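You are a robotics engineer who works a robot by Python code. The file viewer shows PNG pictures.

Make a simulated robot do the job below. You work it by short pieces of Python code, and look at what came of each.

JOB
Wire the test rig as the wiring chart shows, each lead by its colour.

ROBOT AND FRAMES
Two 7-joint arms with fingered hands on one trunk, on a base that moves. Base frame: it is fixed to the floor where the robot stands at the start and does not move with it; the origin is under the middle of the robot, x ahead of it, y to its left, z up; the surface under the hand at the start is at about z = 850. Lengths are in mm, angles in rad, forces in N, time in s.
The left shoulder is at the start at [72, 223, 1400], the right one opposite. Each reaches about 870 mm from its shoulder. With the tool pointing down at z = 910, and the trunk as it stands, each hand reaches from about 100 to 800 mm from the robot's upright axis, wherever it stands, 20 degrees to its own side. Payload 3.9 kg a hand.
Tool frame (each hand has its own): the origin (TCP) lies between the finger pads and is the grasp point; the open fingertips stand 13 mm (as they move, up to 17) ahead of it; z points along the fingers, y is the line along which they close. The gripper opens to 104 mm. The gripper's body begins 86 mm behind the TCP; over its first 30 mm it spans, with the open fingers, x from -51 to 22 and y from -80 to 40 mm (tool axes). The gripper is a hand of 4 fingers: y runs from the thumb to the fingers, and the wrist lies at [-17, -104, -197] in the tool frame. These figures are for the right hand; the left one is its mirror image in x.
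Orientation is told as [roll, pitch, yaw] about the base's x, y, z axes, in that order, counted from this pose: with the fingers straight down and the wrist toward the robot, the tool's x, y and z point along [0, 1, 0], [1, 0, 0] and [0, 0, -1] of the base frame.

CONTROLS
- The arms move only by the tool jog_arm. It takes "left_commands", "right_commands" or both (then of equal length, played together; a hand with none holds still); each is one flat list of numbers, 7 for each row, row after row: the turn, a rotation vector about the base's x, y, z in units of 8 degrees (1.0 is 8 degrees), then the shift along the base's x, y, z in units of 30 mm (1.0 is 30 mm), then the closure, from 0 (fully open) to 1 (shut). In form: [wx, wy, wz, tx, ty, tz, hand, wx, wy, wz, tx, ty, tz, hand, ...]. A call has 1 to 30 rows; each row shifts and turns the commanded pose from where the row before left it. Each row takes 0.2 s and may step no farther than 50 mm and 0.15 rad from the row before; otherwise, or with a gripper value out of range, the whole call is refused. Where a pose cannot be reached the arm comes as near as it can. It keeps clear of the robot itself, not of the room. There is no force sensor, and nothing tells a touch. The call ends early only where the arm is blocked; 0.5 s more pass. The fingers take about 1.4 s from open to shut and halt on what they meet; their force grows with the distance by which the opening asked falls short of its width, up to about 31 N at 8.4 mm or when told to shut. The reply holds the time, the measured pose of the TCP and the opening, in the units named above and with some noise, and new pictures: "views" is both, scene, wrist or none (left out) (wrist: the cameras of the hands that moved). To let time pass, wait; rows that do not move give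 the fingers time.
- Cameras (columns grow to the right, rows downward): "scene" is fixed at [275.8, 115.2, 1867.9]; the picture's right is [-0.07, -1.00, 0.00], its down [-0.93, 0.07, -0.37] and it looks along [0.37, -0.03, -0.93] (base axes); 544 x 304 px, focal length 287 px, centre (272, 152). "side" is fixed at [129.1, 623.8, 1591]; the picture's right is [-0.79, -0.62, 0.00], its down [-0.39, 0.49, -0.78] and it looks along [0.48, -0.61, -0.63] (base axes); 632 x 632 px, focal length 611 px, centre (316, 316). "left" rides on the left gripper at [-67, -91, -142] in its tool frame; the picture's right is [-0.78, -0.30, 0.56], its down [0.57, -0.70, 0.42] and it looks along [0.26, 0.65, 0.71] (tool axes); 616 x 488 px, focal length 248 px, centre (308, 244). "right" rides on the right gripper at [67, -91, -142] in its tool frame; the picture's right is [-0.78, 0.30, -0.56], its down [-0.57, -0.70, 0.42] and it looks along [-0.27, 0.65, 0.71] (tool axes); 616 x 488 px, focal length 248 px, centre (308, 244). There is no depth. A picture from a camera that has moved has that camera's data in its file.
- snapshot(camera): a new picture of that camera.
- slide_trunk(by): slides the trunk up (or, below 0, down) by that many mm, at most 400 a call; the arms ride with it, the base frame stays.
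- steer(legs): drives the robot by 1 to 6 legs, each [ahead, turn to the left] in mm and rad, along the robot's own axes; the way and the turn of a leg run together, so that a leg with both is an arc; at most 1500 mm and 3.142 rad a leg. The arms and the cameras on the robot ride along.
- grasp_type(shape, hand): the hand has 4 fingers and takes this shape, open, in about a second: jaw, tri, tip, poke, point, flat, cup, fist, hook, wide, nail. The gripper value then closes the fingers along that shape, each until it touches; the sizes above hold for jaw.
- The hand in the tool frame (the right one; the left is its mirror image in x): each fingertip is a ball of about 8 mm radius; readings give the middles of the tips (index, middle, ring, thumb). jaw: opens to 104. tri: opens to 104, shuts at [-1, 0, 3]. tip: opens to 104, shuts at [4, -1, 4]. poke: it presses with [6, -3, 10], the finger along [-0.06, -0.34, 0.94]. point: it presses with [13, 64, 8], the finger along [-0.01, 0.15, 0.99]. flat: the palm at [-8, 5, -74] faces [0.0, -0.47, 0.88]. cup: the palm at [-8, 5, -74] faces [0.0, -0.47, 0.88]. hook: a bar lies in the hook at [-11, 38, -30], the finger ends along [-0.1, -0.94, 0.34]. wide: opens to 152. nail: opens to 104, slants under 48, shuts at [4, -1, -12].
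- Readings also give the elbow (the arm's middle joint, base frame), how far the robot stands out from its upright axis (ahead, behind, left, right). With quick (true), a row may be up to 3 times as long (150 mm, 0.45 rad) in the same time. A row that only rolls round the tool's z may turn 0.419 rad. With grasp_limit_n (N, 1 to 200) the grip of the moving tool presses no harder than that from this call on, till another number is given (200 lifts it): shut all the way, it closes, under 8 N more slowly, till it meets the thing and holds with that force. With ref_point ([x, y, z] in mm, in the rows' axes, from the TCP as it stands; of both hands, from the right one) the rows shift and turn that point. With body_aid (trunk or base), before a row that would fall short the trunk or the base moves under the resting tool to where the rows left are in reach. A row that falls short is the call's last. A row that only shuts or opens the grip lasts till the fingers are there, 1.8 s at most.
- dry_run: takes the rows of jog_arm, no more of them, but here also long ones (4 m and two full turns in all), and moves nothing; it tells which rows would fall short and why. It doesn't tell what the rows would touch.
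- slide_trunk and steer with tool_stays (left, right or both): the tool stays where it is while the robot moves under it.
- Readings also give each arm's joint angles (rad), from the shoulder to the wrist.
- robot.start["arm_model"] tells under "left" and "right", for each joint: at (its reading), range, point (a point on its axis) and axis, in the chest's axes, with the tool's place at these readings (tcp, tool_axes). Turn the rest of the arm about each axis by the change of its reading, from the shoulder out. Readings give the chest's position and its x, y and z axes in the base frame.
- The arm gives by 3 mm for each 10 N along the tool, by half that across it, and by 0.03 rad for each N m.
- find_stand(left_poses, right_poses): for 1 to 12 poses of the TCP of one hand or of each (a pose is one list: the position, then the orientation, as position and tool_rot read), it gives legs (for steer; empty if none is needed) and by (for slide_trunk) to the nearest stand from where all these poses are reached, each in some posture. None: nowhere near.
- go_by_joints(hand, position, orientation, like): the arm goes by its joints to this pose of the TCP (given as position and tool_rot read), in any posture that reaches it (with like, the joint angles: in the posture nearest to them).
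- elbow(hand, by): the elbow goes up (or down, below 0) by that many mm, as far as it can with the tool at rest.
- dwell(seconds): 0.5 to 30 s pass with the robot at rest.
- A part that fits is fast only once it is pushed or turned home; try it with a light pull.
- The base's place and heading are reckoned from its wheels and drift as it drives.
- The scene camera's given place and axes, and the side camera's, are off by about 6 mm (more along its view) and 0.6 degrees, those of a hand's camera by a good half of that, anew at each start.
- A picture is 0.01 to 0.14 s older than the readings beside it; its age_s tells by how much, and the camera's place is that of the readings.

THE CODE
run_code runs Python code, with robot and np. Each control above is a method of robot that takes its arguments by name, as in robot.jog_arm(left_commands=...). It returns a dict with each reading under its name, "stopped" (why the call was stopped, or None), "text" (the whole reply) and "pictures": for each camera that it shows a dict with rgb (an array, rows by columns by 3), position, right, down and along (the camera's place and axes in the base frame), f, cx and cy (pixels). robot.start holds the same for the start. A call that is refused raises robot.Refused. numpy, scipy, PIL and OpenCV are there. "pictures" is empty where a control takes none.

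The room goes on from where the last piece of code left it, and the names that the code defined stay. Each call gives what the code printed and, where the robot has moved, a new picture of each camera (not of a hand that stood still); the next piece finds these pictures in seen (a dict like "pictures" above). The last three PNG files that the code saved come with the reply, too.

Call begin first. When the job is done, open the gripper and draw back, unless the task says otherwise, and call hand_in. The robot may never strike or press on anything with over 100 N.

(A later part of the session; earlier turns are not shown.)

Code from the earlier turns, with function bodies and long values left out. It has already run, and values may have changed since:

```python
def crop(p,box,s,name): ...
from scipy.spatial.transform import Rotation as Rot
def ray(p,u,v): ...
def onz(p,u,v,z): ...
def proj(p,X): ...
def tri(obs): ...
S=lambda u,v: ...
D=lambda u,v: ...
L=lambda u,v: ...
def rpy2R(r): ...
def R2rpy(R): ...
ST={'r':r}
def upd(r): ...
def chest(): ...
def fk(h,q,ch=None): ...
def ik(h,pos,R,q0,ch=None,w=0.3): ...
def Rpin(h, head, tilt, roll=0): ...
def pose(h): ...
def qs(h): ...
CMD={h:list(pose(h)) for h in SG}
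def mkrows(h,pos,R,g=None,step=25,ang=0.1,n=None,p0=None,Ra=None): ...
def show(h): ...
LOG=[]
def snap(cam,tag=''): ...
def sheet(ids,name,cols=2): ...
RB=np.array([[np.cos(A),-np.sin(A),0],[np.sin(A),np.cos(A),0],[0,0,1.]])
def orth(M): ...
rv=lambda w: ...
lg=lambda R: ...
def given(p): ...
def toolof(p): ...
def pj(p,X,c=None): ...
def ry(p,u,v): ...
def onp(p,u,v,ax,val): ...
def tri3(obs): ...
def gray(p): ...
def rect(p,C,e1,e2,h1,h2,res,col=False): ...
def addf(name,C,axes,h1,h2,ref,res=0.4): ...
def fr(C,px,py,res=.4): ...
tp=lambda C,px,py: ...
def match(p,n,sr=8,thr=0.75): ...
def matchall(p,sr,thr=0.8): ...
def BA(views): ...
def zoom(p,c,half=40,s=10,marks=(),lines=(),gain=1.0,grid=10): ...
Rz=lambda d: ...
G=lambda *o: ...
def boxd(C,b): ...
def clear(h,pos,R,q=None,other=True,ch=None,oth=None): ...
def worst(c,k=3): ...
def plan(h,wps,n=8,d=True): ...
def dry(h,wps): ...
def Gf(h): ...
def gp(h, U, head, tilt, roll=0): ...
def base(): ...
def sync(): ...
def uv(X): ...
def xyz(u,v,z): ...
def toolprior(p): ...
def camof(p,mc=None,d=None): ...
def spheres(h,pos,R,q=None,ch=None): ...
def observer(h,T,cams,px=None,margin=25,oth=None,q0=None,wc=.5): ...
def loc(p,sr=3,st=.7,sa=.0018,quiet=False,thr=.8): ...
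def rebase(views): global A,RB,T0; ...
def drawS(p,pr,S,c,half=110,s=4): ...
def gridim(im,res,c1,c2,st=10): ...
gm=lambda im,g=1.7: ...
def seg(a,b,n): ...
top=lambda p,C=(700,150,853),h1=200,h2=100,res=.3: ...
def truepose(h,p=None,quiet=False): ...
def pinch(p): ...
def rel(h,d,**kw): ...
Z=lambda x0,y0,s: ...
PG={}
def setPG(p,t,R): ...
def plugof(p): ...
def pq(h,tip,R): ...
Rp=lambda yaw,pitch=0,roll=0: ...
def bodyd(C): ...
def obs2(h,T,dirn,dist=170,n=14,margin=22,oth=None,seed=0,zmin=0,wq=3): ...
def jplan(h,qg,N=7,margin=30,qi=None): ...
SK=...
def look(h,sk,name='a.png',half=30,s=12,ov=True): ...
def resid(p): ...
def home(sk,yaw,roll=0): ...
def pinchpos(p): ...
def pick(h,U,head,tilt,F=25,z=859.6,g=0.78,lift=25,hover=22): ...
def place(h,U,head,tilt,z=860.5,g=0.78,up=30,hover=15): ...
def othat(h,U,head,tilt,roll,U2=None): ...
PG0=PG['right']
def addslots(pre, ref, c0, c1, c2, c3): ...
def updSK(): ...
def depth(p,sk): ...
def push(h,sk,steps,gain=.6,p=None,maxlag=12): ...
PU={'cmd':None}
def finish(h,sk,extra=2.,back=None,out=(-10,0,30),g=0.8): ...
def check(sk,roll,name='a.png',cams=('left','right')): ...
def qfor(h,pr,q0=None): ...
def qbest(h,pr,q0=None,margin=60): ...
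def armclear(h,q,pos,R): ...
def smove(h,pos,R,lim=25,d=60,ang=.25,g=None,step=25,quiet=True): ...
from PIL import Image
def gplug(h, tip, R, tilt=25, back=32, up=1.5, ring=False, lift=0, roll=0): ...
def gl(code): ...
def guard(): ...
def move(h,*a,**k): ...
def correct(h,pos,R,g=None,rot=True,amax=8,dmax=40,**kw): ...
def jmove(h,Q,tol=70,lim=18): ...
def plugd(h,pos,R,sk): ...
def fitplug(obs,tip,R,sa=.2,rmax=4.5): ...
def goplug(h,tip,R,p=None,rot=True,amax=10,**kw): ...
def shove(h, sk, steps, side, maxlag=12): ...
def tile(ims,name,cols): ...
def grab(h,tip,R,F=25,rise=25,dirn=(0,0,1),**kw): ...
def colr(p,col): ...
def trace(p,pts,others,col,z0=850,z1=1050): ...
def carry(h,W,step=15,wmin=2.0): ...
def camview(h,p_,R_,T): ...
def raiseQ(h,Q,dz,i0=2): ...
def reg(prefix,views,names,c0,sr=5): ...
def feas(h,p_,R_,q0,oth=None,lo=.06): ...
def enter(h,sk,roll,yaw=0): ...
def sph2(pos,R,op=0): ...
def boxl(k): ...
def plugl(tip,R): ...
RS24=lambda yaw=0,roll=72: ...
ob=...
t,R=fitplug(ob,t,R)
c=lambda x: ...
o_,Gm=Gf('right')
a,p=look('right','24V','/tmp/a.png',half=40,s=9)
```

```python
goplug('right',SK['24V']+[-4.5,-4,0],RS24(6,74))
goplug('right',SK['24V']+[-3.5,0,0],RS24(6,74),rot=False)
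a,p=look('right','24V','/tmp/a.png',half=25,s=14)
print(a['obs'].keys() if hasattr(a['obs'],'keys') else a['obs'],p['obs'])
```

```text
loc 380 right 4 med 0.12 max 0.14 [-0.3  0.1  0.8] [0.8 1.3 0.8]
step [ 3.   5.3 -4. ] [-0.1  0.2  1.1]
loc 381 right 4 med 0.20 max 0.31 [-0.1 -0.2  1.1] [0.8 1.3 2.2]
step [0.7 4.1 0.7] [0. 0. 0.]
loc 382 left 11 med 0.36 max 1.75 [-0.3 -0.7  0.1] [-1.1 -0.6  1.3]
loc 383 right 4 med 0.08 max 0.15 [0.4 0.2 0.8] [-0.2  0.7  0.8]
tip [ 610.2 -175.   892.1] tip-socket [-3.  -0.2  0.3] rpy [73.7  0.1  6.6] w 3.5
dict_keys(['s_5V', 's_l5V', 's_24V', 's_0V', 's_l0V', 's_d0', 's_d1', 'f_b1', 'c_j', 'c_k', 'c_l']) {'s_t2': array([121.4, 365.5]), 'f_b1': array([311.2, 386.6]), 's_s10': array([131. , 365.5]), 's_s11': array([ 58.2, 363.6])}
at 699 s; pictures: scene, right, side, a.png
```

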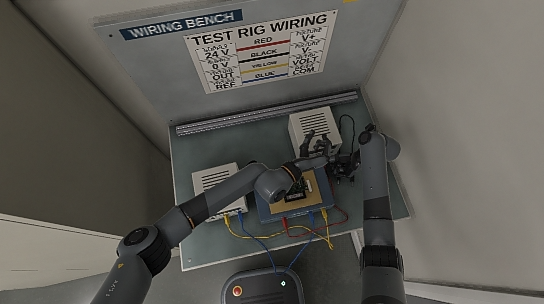

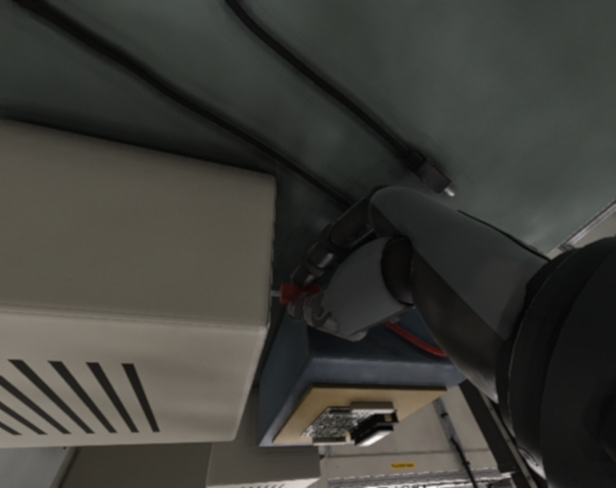

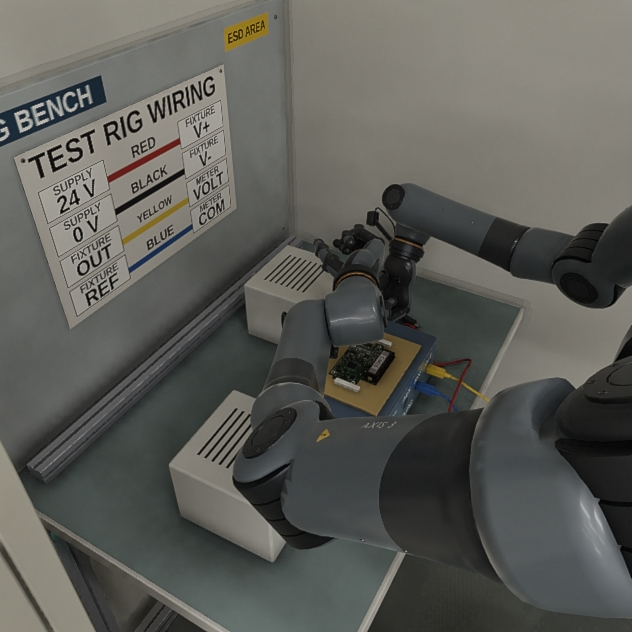

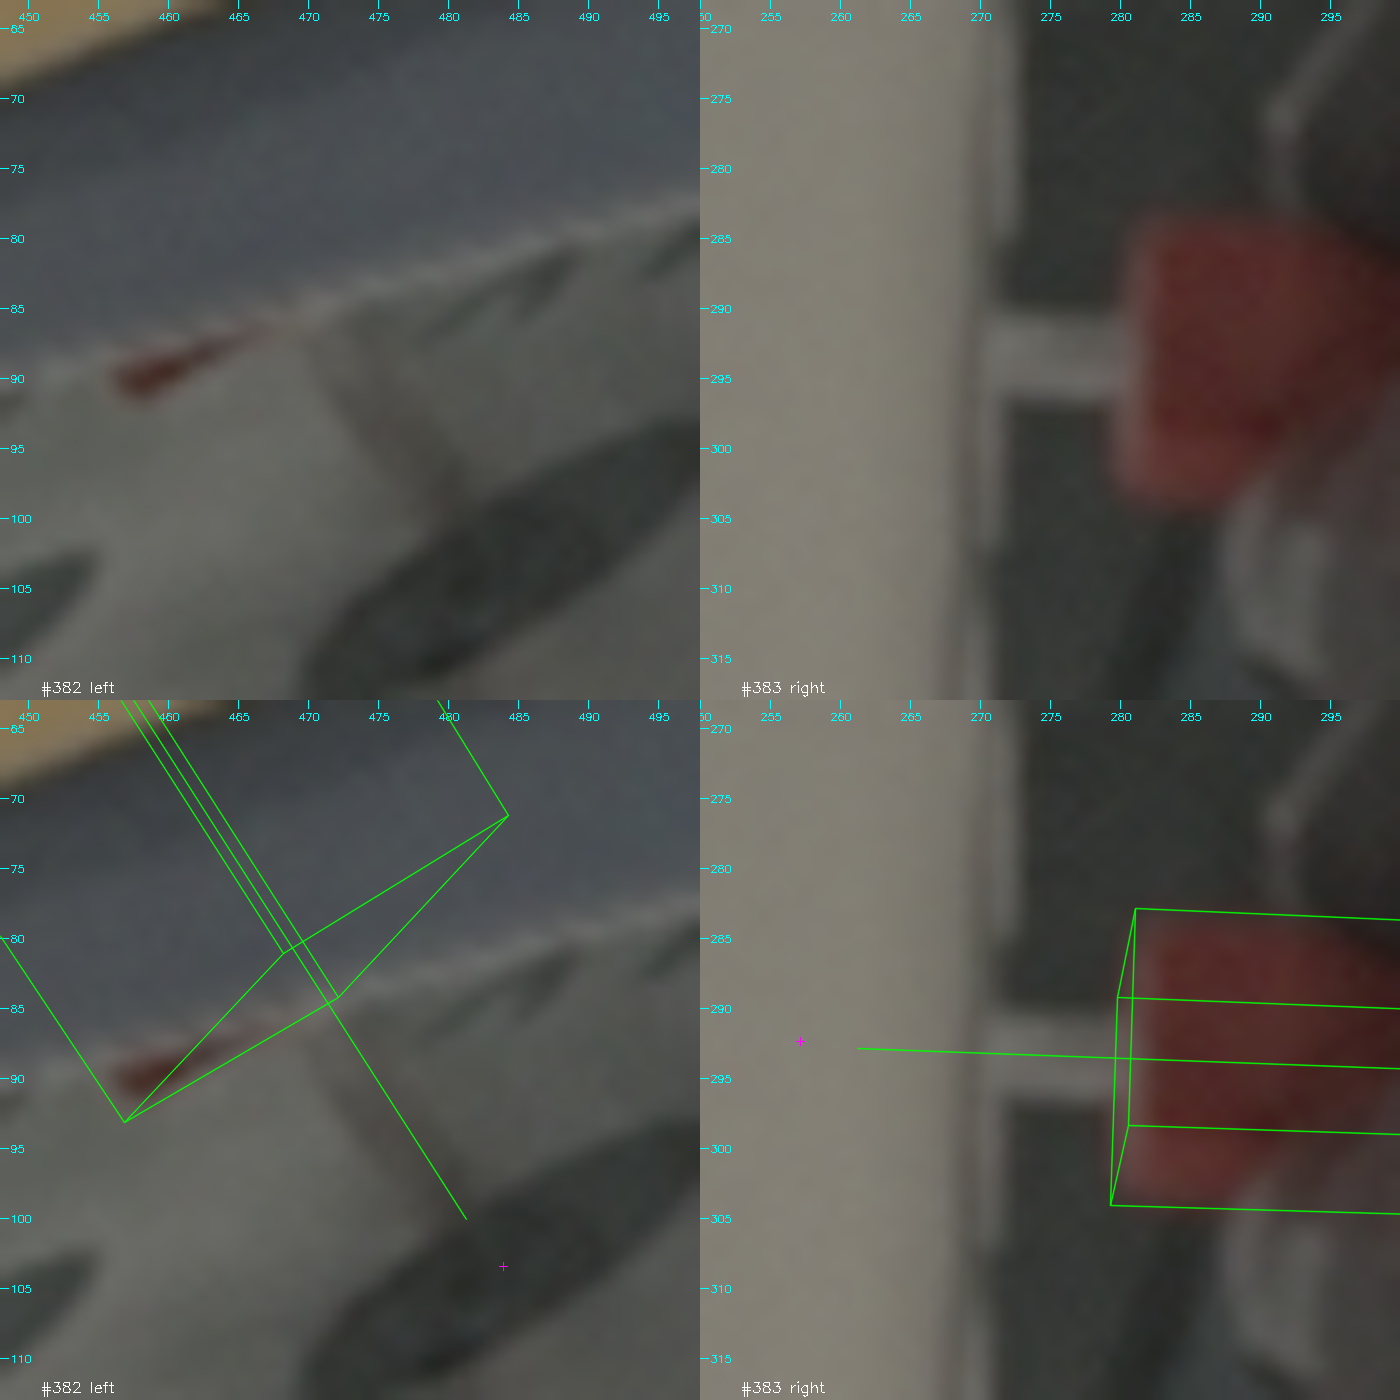

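```python
t,R=plugof(p)
ob=[(a,'axis',474,90),(a,'axis',479.5,99),(p,'axis',272,293.4),(p,'axis',279,293.7),(p,'frt',281.8,283.3),(p,'flb',280.2,304.2),(p,'tip',261.2,292.9)]
t,R=fitplug(ob,t,R,sa=.003);setPG(p,t,R);print(t-SK['24V'])
goplug('right',SK['24V']+[-2,0,0],RS24(6,74),rot=False,p=p)
a,p=look('right','24V','/tmp/a.png',half=25,s=14)
```

```text
plug tip [ 610.1 -175.3  892.4] roll,pitch(down+),yaw [73.7  0.1  6.6] res [[0.3], [-0.2], [0.0], [0.1], [-0.3, 0.3], [-0.4, -0.5], [0.3, 0.2]]
[-3.  -0.5  0.6]
step [ 1.   0.5 -0.6] [0. 0. 0.]
loc 384 left 11 med 0.44 max 1.90 [-0.3 -0.7  0.1] [-1.1 -0.7  1.4]
loc 385 right 4 med 0.23 max 0.25 [-0.1 -0.2  0.4] [0.4 1.  2.4]
tip [ 610.5 -174.4  892.2] tip-socket [-2.6  0.3  0.4] rpy [73.8  0.   6.6] w 3.5
at 700 s; pictures: scene, side, a.png
```

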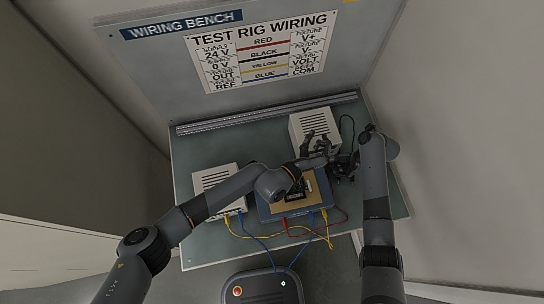

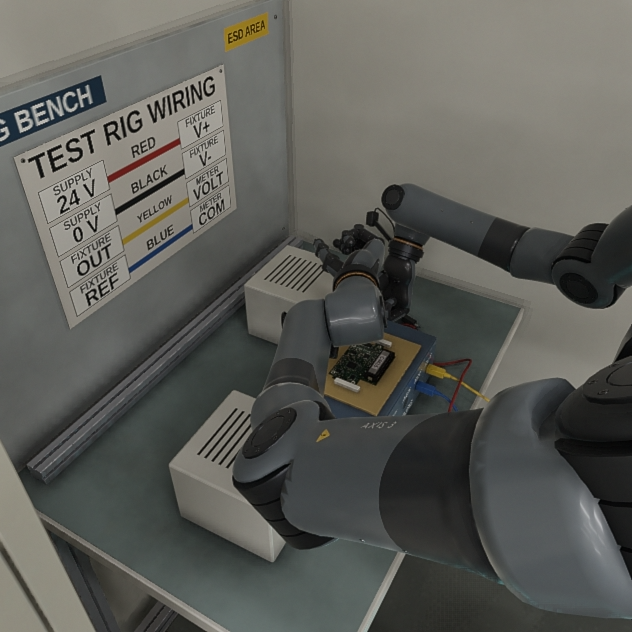

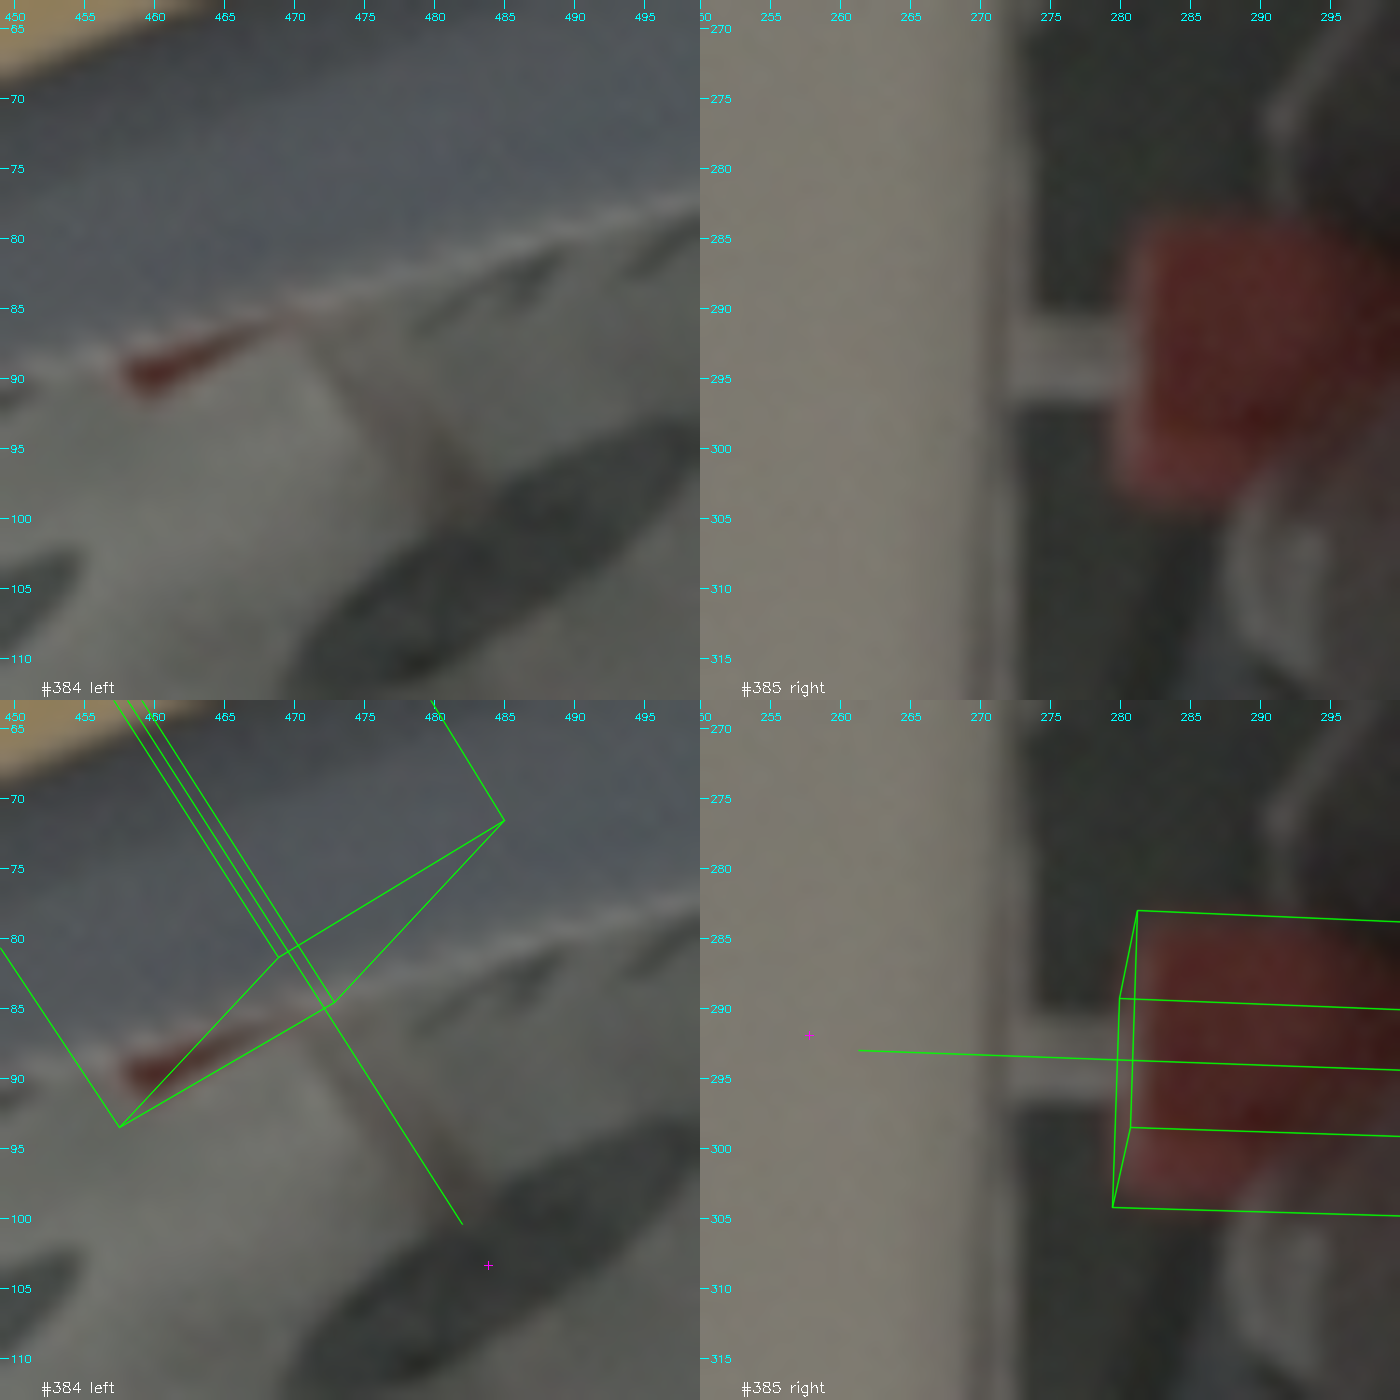

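```python
PU['cmd']=None
push('right','24V',[1.8,2,2.5],gain=.5,maxlag=3)
a,p=look('right','24V','/tmp/a.png',half=25,s=14)
```

```text
cmd -0.9 hand depth [-0.4  0.4 -0.5] lag -0.5 w 3.5 chest [32.0, 177.0, 1371.2] 4
cmd 1.1 hand depth [1.2 1.1 0.1] lag -0.1 w 3.5 chest [32.0, 177.0, 1371.2] 4
cmd 3.6 hand depth [ 3.2 -0.6 -0.1] lag 0.5 w 3.5 chest [31.6, 176.8, 1371.3] 4
loc 390 left 9 med 0.34 max 1.75 [-0.3 -0.6  0.2] [-0.5 -0.3  1. ]
loc 391 right 4 med 0.17 max 0.20 [-0.3 -0.2  0.2] [0.5 1.2 1.8]
tip [ 616.4 -175.3  891.7] tip-socket [ 3.2 -0.6 -0.1] rpy [73.8  0.   6.5] w 3.5
at 702 s; pictures: scene, right, side, a.png
```

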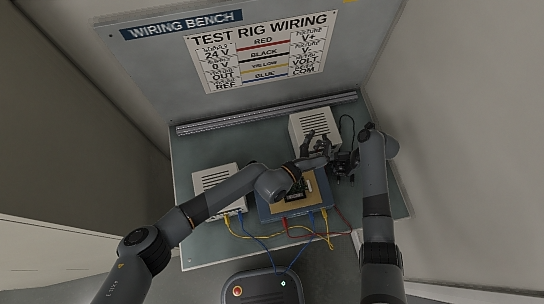

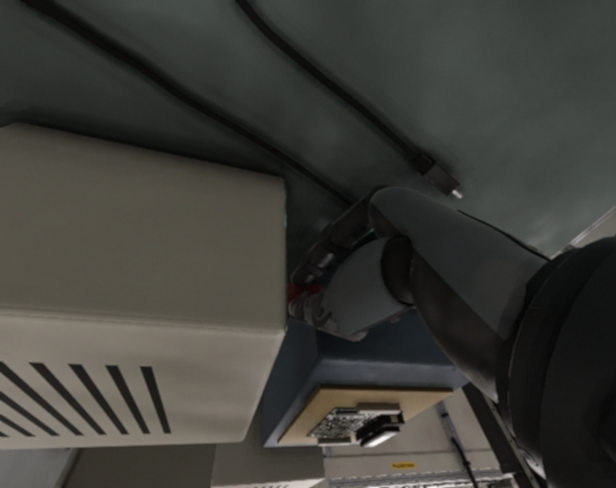

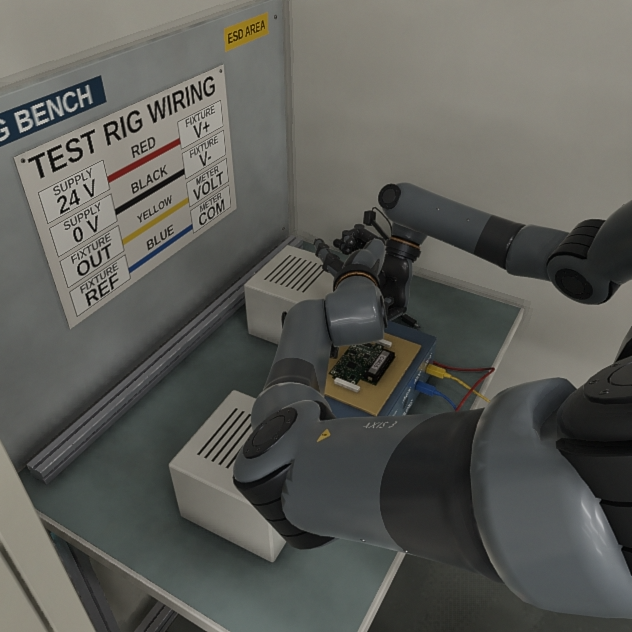

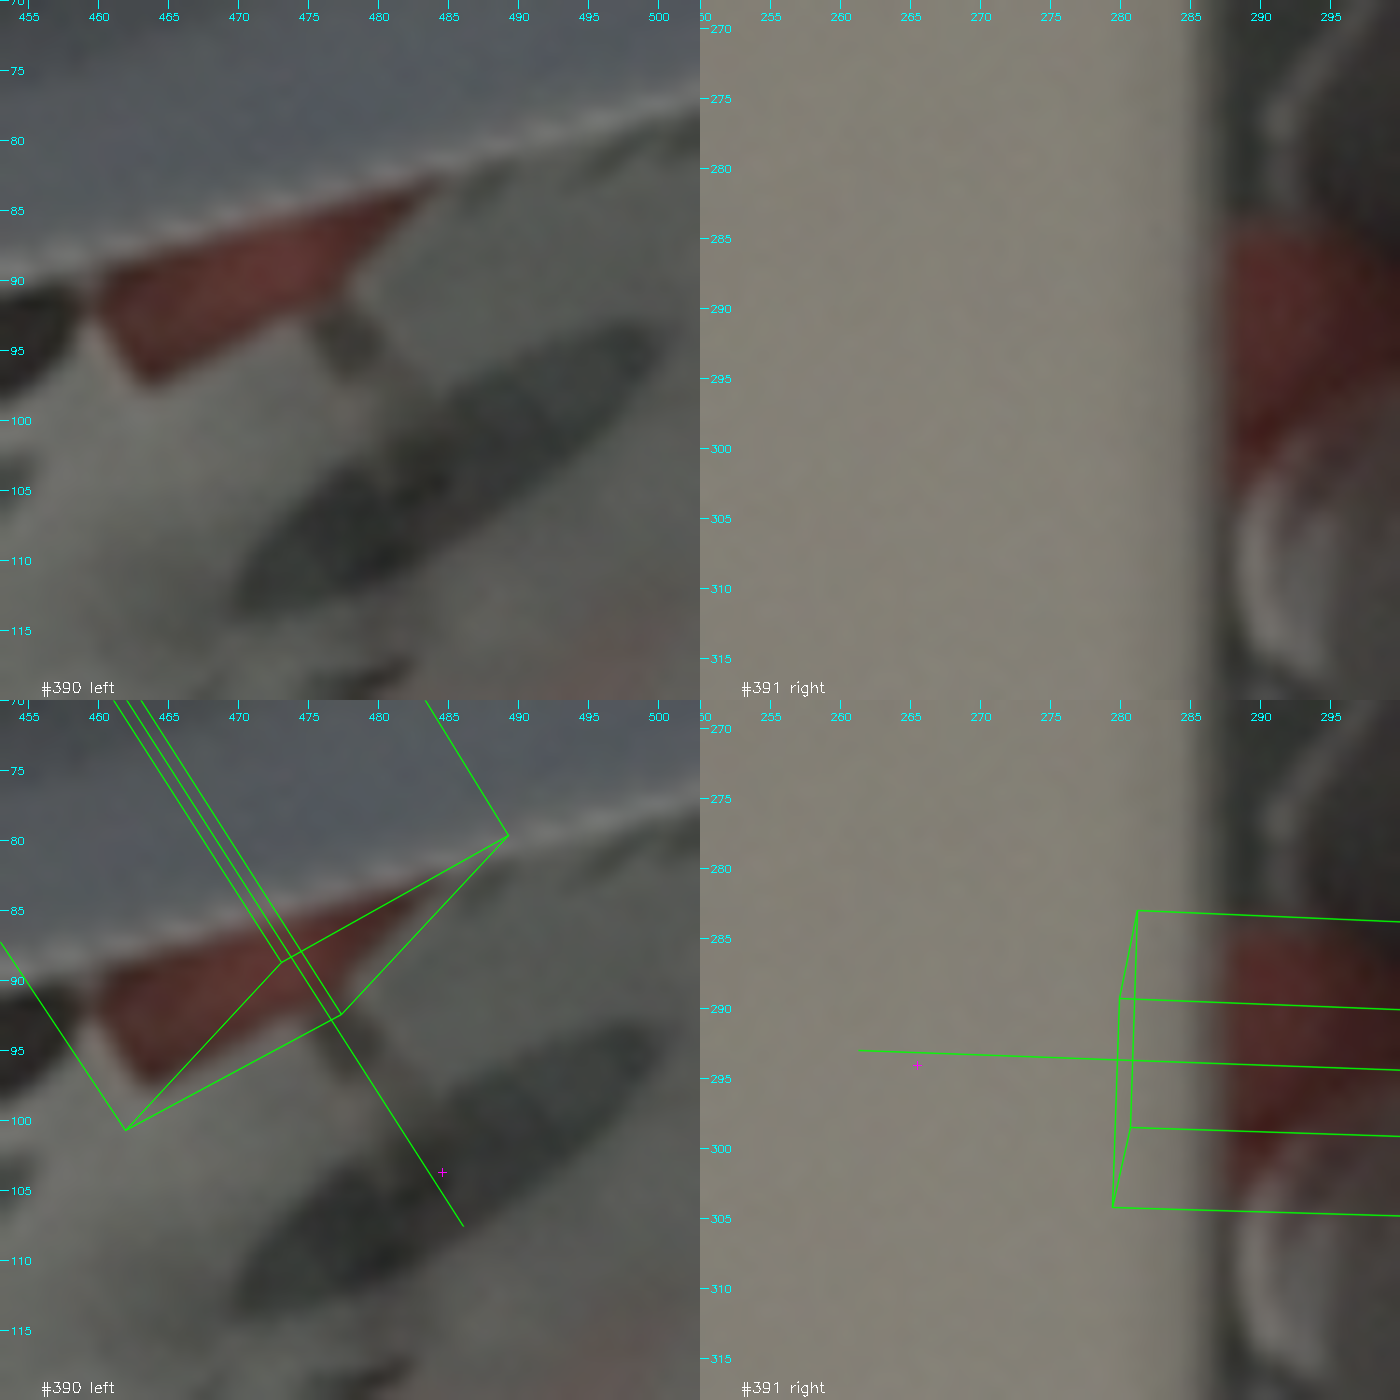

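```python
def swing(h,piv,dyaw=0,dpitch=0):
    # turn the commanded pose about a bench-frame pivot
    Rw=RB@Rot.from_euler('yz',[dpitch,dyaw],degrees=True).as_matrix()@RB.T;c=xyz(*piv)
    move(h,c+Rw@(CMD[h][0]-c),Rw@CMD[h][1],quiet=True,step=3)
swing('right',SK['24V']+[1.5,0,0],-2.7)
push('right','24V',[2,2],gain=.4,maxlag=4)
a,p=look('right','24V','/tmp/a.png',half=25,s=14)
print(ST['r']['right_fingertips'])
```

```text
cmd 5.6 hand depth [ 4.6 -0.8 -0.5] lag 1.0 w 2.8 chest [29.9, 176.1, 1372.1] 4
cmd 7.6 hand depth [ 5.3 -0.9 -1. ] lag 2.3 w 2.7 chest [29.7, 176.0, 1372.1] 4
loc 395 left 9 med 0.37 max 1.81 [ 0.  -0.9  0.2] [-0.6 -0.4  0.9]
loc 396 right 4 med 0.12 max 0.19 [0.2 0.8 0.1] [-0.4  0.8  0.7]
tip [ 618.5 -175.6  890.8] tip-socket [ 5.3 -0.9 -0.9] rpy [73.8  0.1  4. ] w 2.7
[[7.7, 9.4, 4.2], [-10.8, -1.5, -56.9], [-29.8, -5.6, -65.2], [-1.9, -10.8, 2.4]]
at 704 s; pictures: scene, side, a.png
```

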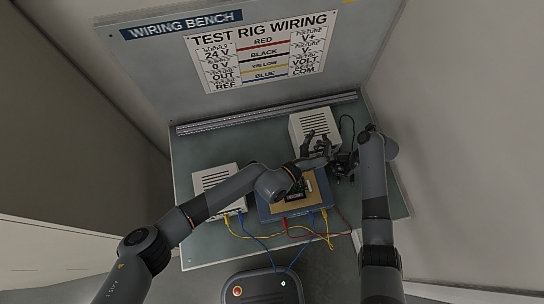

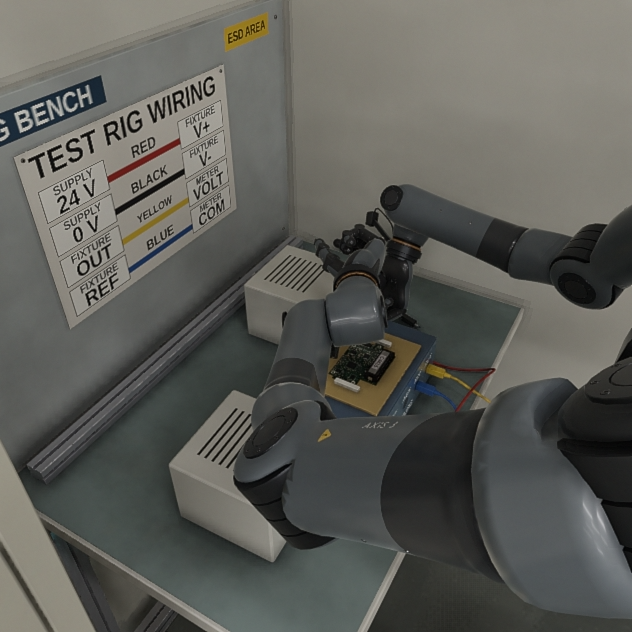

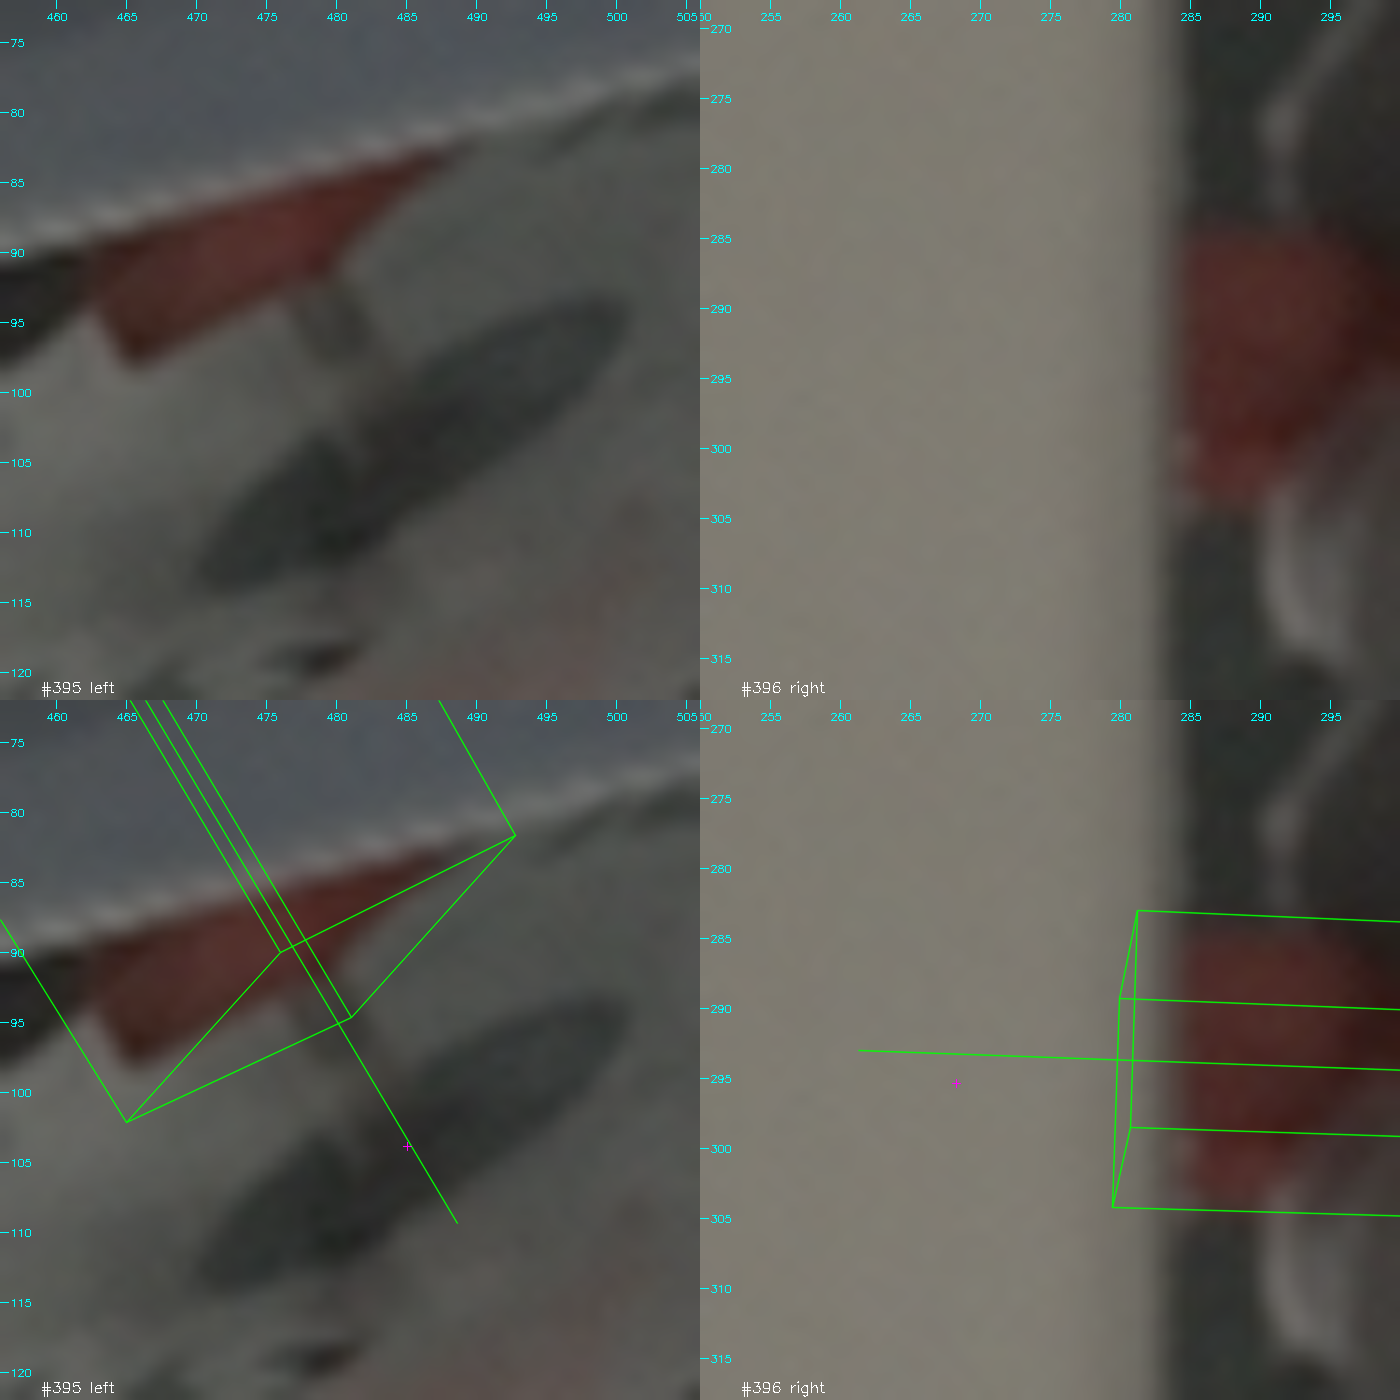

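```python
swing('right',SK['24V']+[1.5,0,0],-2)
move('right',g=1.0,grasp_limit_n=200,n=2,quiet=True);print(ST['r']['right_grip_width'],ST['r']['right_fingertips'])
shove('right','24V',[2,2],[(0.3,0.8),(0.2,0.8)])
print(ST['r']['right_grip_width'])
a,p=look('right','24V','/tmp/a.png',half=25,s=14)
```

```text
2.4 [[7.7, 9.4, 4.2], [-10.8, -1.5, -56.9], [-29.8, -5.6, -65.2], [-2.0, -9.3, 2.9]]
cmd 9.6 hand depth [ 6.4 -1.8 -1.1] lag 3.2 thumb [-2.6, -10.2, 2.9] index [7.7, 9.4, 4.2] 4
cmd 11.6 hand depth [ 8.8 -0.9 -0.4] lag 2.8 thumb [-0.5, -10.1, 3.6] index [7.7, 9.4, 4.2] 4
1.9
loc 399 left 7 med 0.39 max 1.72 [-0.2 -0.4  0.1] [ 0.2 -1.4  2.6]
loc 400 right 4 med 0.19 max 0.50 [-1.1 -0.3  1. ] [0.4 0.6 2.3]
tip [ 622.  -175.5  891.4] tip-socket [ 8.8 -0.8 -0.4] rpy [73.7  0.5  2.1] w 1.9
at 707 s; pictures: scene, side, a.png
```

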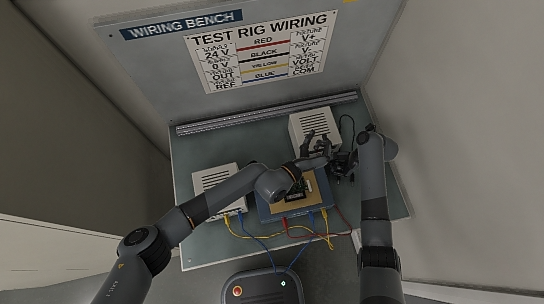

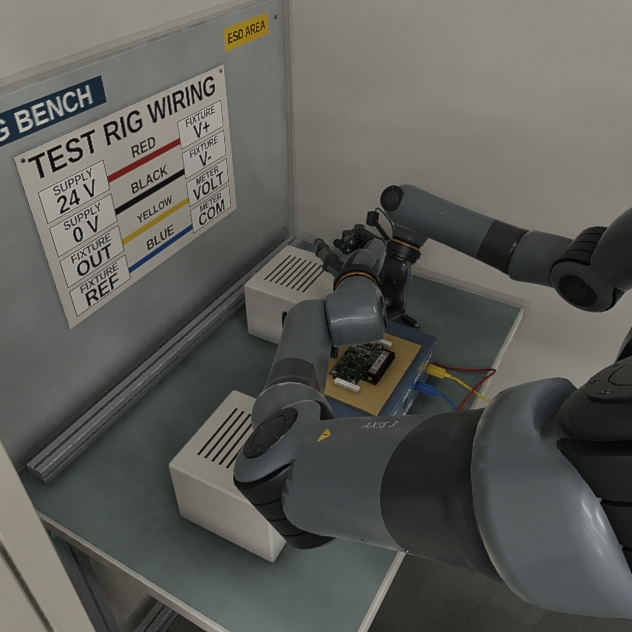

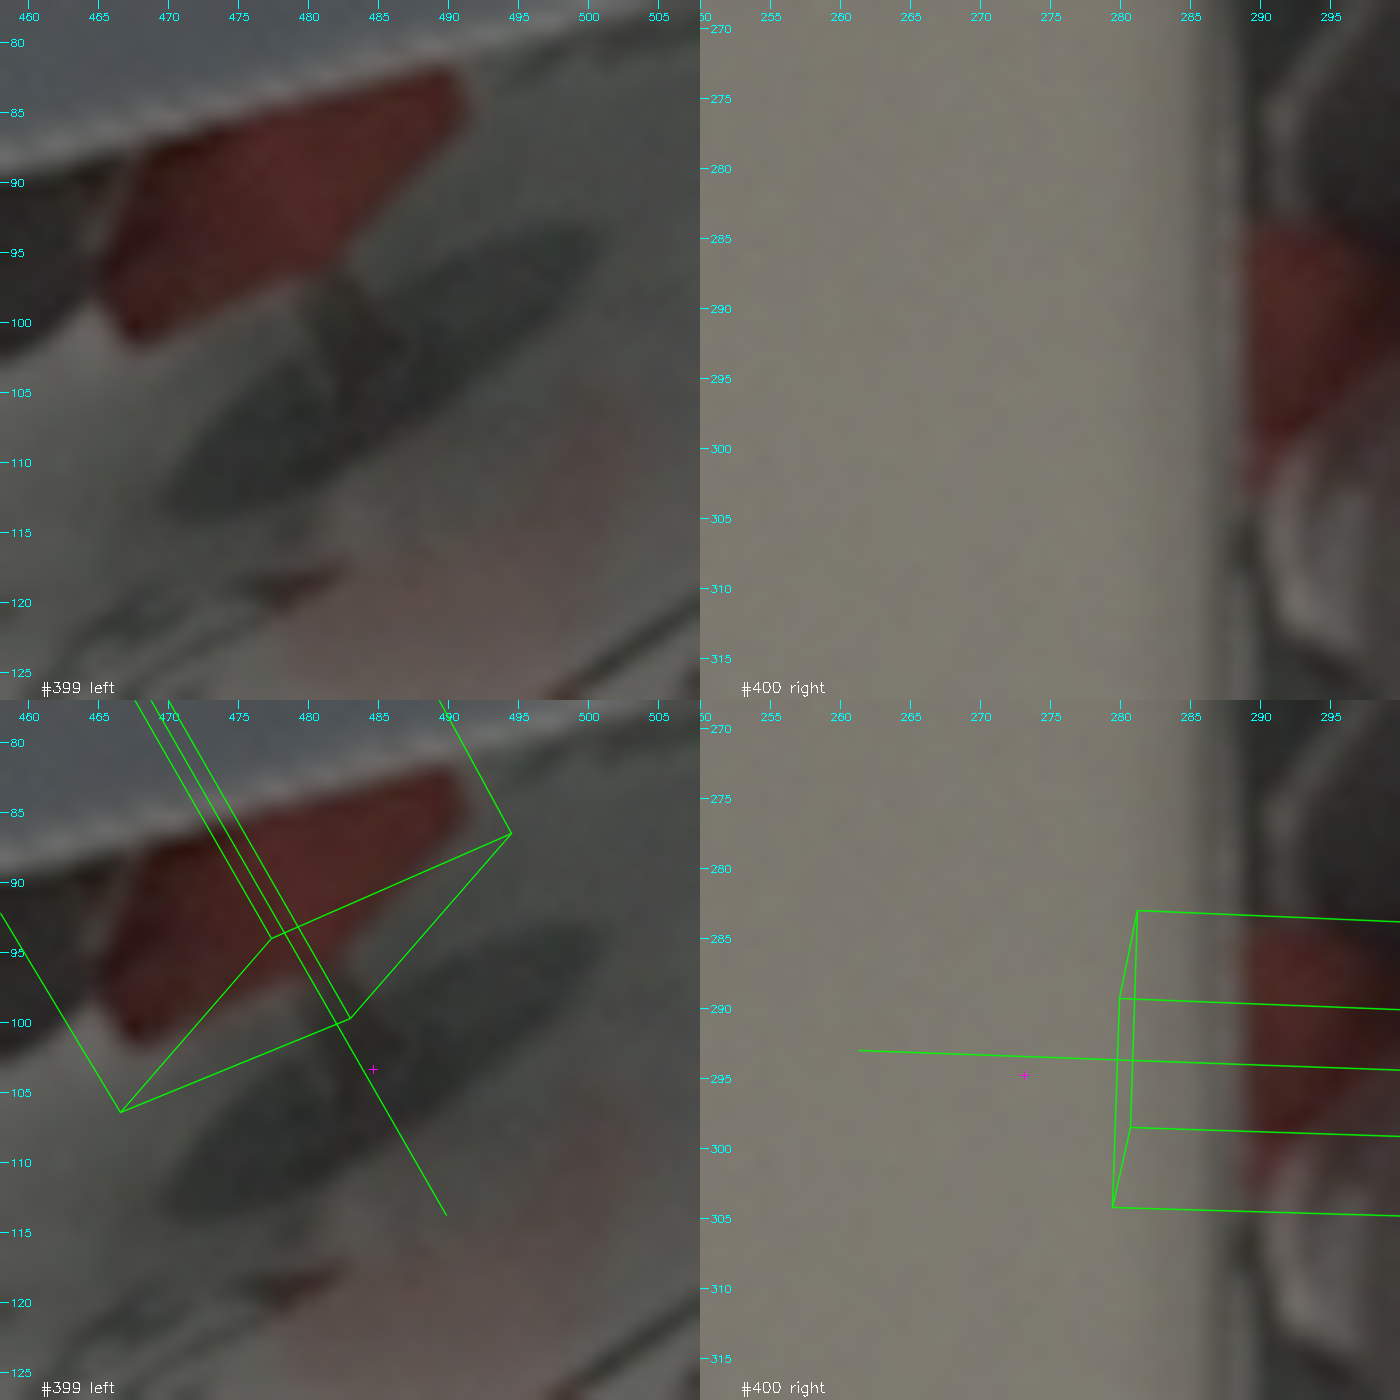

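```python
for bk in(30,32,34):
  for up in(1,2.5):
    pos,Rt=gplug('right',SK['24V']+[7,0,0],RS24(0,74),back=bk,up=up);q_,e=ik('right',pos,Rt,qs('right'));print(bk,up,round(e,1),worst(clear('right',pos,Rt,q_),4))
rel('right',(-2.5,0,-.8),step=2,quiet=True);p=loc(snap('right'),quiet=True);print(depth(p,'24V'),ST['r']['right_grip_width'])
move('right',g=1.0,grasp_limit_n=4,n=2,quiet=True)
move('right',g=0.86,quiet=True);print(ST['r']['right_grip_width'],ST['r']['right_fingertips'])
rel('left',(24,0,0),step=8,quiet=True);print(worst(clear('left',*pose('left'),qs('left'))))
a=loc(snap('left'));p=loc(snap('right'));t,R=SK['24V']+[7,0,0],RS24(0,74)
c=lambda x:pj(x,t+R@[-25,0,0])
tile([zoom(x,c(x),40,9,gain=1.8,grid=5) for x in (a,p)]+[zoom(x,c(x),40,9,lines=plugl(t,R),marks=[SK['24V']],gain=1.8,grid=5) for x in (a,p)],'/tmp/a.png',2)
```

```text
30 1 0.0 [(7.9, 'table', 6), (8.5, 'fix', 11), (13.4, 'sup', 1), (41.2, 'pcb', 1)]
30 2.5 0.0 [(8.3, 'table', 6), (8.9, 'fix', 1), (13.4, 'sup', 1), (42.4, 'pcb', 1)]
32 1 0.0 [(6.6, 'fix', 1), (7.9, 'table', 6), (15.4, 'sup', 1), (40.1, 'pcb', 1)]
32 2.5 0.0 [(7.0, 'fix', 1), (8.3, 'table', 6), (15.4, 'sup', 1), (41.4, 'pcb', 1)]
34 1 0.0 [(4.7, 'fix', 1), (7.9, 'table', 6), (17.4, 'sup', 1), (39.2, 'pcb', 1)]
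34 2.5 0.0 [(5.0, 'fix', 1), (8.3, 'table', 6), (17.4, 'sup', 1), (40.4, 'pcb', 1)]
[ 7.9 -0.7  0.3] 1.8
11.6 [[8.3, 14.0, 5.1], [-11.3, -3.9, -48.8], [-30.4, -5.9, -57.1], [0.7, -17.3, 4.2]]
[(29.1, 'pcb', 38), (50.1, 'fix', 38), (78.3, 'cab', 40)]
loc 402 left 5 med 0.10 max 0.13 [-0.5 -0.2 -0.3] [-0.8 -1.   1.1]
loc 403 right 4 med 0.10 max 0.16 [-0.3  0.2  0.6] [ 0.7 -0.1  0. ]
at 712 s; pictures: scene, right, left, side, a.png
```

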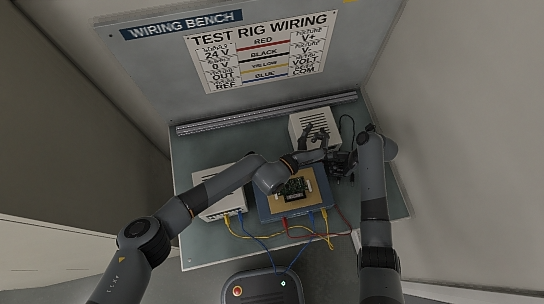

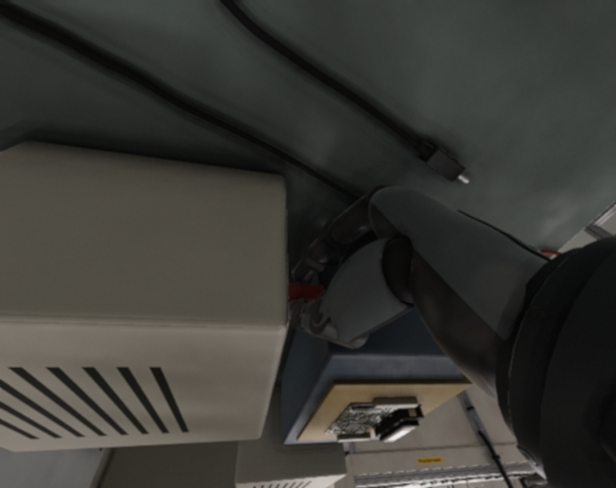

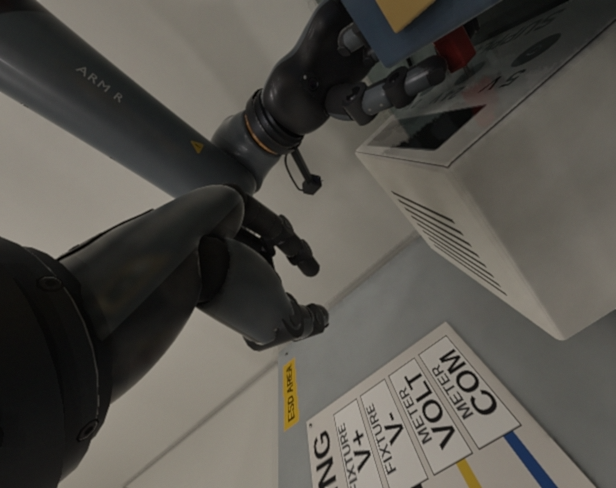

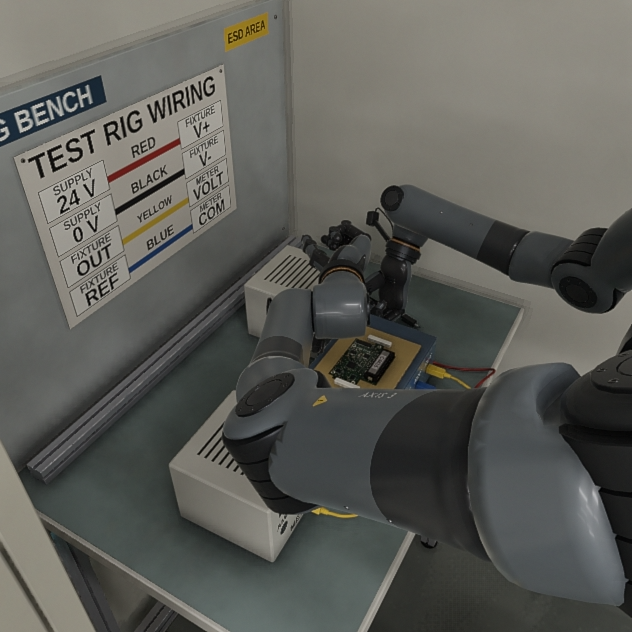

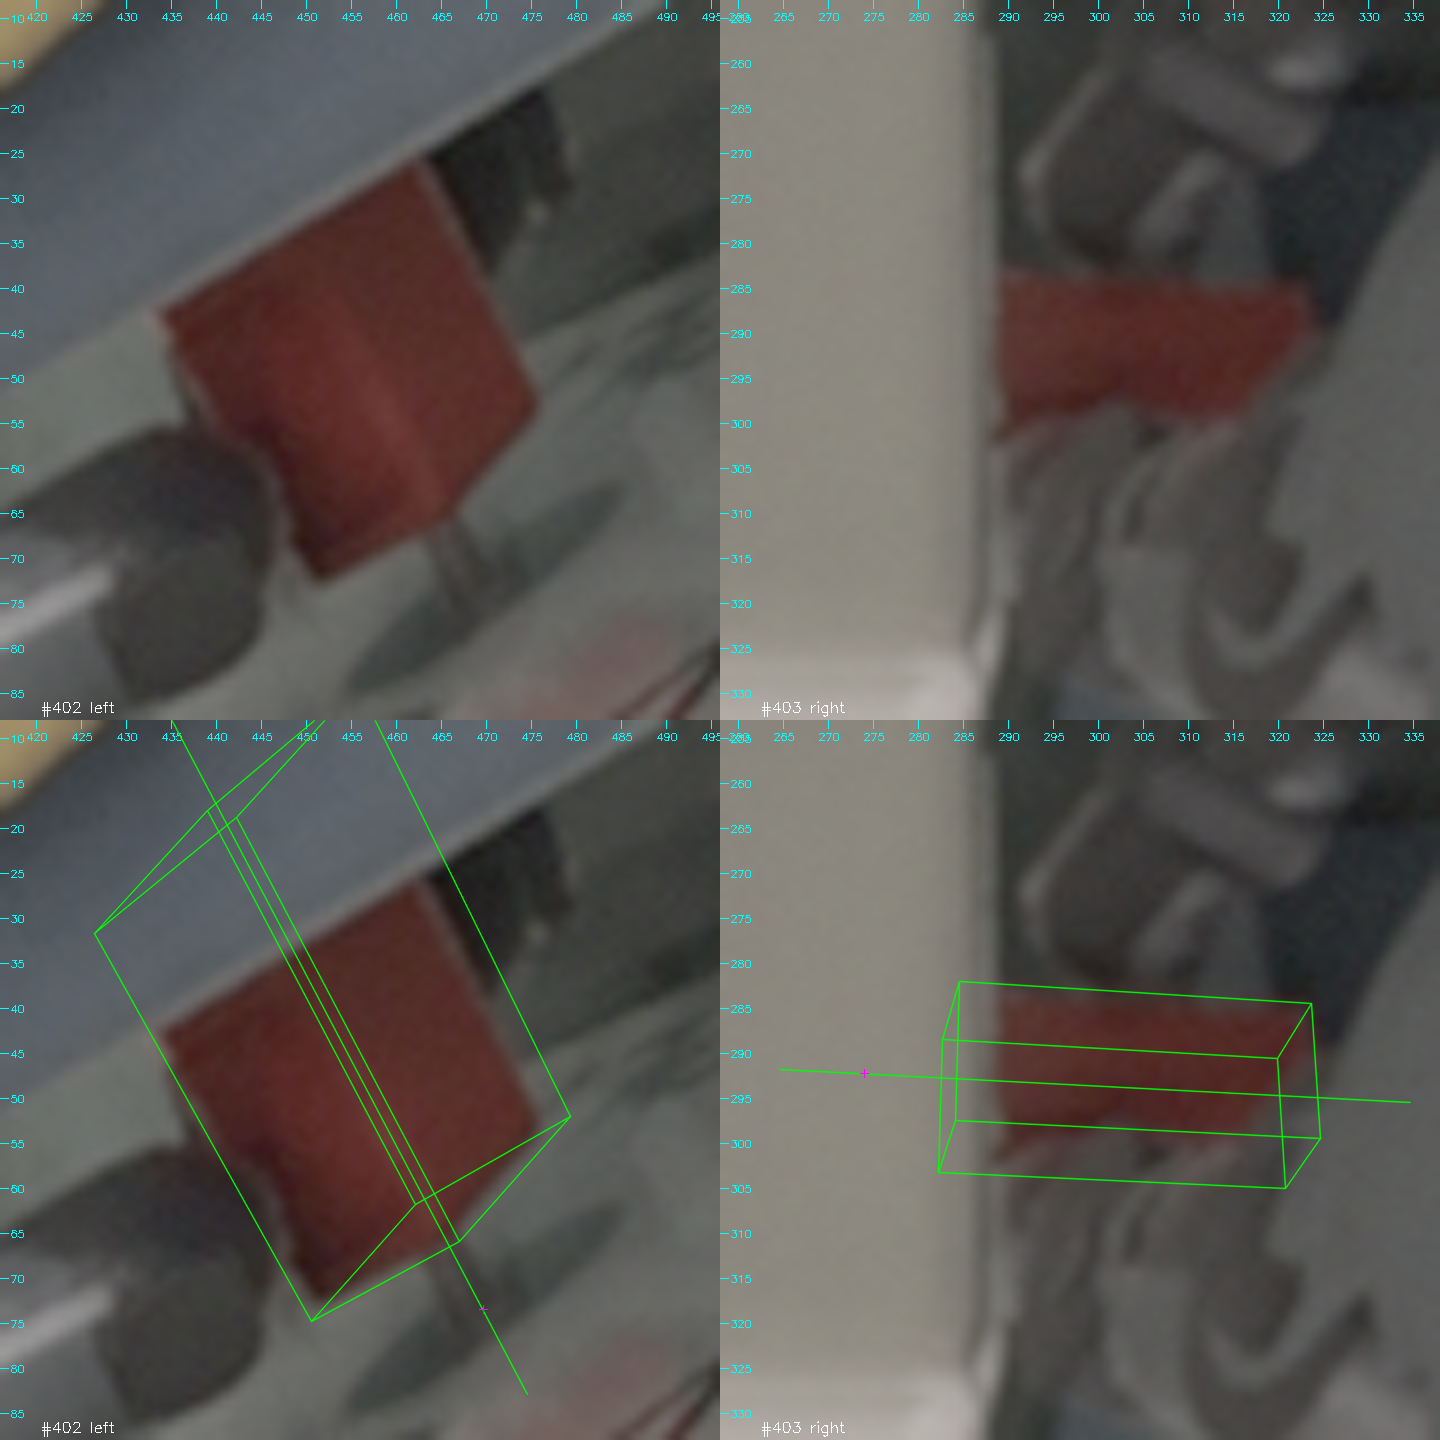

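```python
t,R=SK['24V']+[7,0,0],RS24(0,74)
print('pinch now',R.T@(pinchpos(p)-t))
move('right',g=0.82,quiet=True)
correct('right',*gplug('right',t,R,back=31.5,up=2),step=3)
p=loc(snap('right'));print('pinch',R.T@(pinchpos(p)-t))
correct('right',*gplug('right',t,R,back=31.5,up=2),step=3,rot=False)
a=loc(snap('left'));p=loc(snap('right'));print('pinch',R.T@(pinchpos(p)-t),ST['r']['right_fingertips'])
c=lambda x:pj(x,t+R@[-25,0,0])
tile([zoom(x,c(x),40,9,gain=1.8,grid=5) for x in (a,p)],'/tmp/a.png',2)
```

```text
pinch now [-26.7   0.6   5.5]
loc 404 right 4 med 0.07 max 0.12 [-0.3  0.1  0.6] [ 0.3 -0.3  0.4]
correct [-4.7  3.6 -1.5] [-1.   1.4 -3. ]
loc 405 right 4 med 0.08 max 0.09 [-0.4 -0.3 -0.4] [0.6 0.5 0.7]
pinch [-30.7  -0.1   1.9]
loc 406 right 4 med 0.07 max 0.09 [-0.4 -0.3 -0.4] [0.6 0.5 0.6]
correct [-0.8 -0.1  0.1] [-0.1 -0.1  0.3]
loc 407 left 6 med 0.12 max 0.46 [-0.4  0.  -0.3] [-0.5 -0.4  1.2]
loc 408 right 4 med 0.09 max 0.13 [-0.   0.1  0.2] [-0.1  0.4  1.2]
pinch [-31.8   0.3   3.4] [[8.2, 16.0, 3.7], [-10.7, -3.0, -45.6], [-30.2, -7.0, -53.5], [-0.3, -18.0, 2.7]]
at 714 s; pictures: scene, right, side, a.png
```

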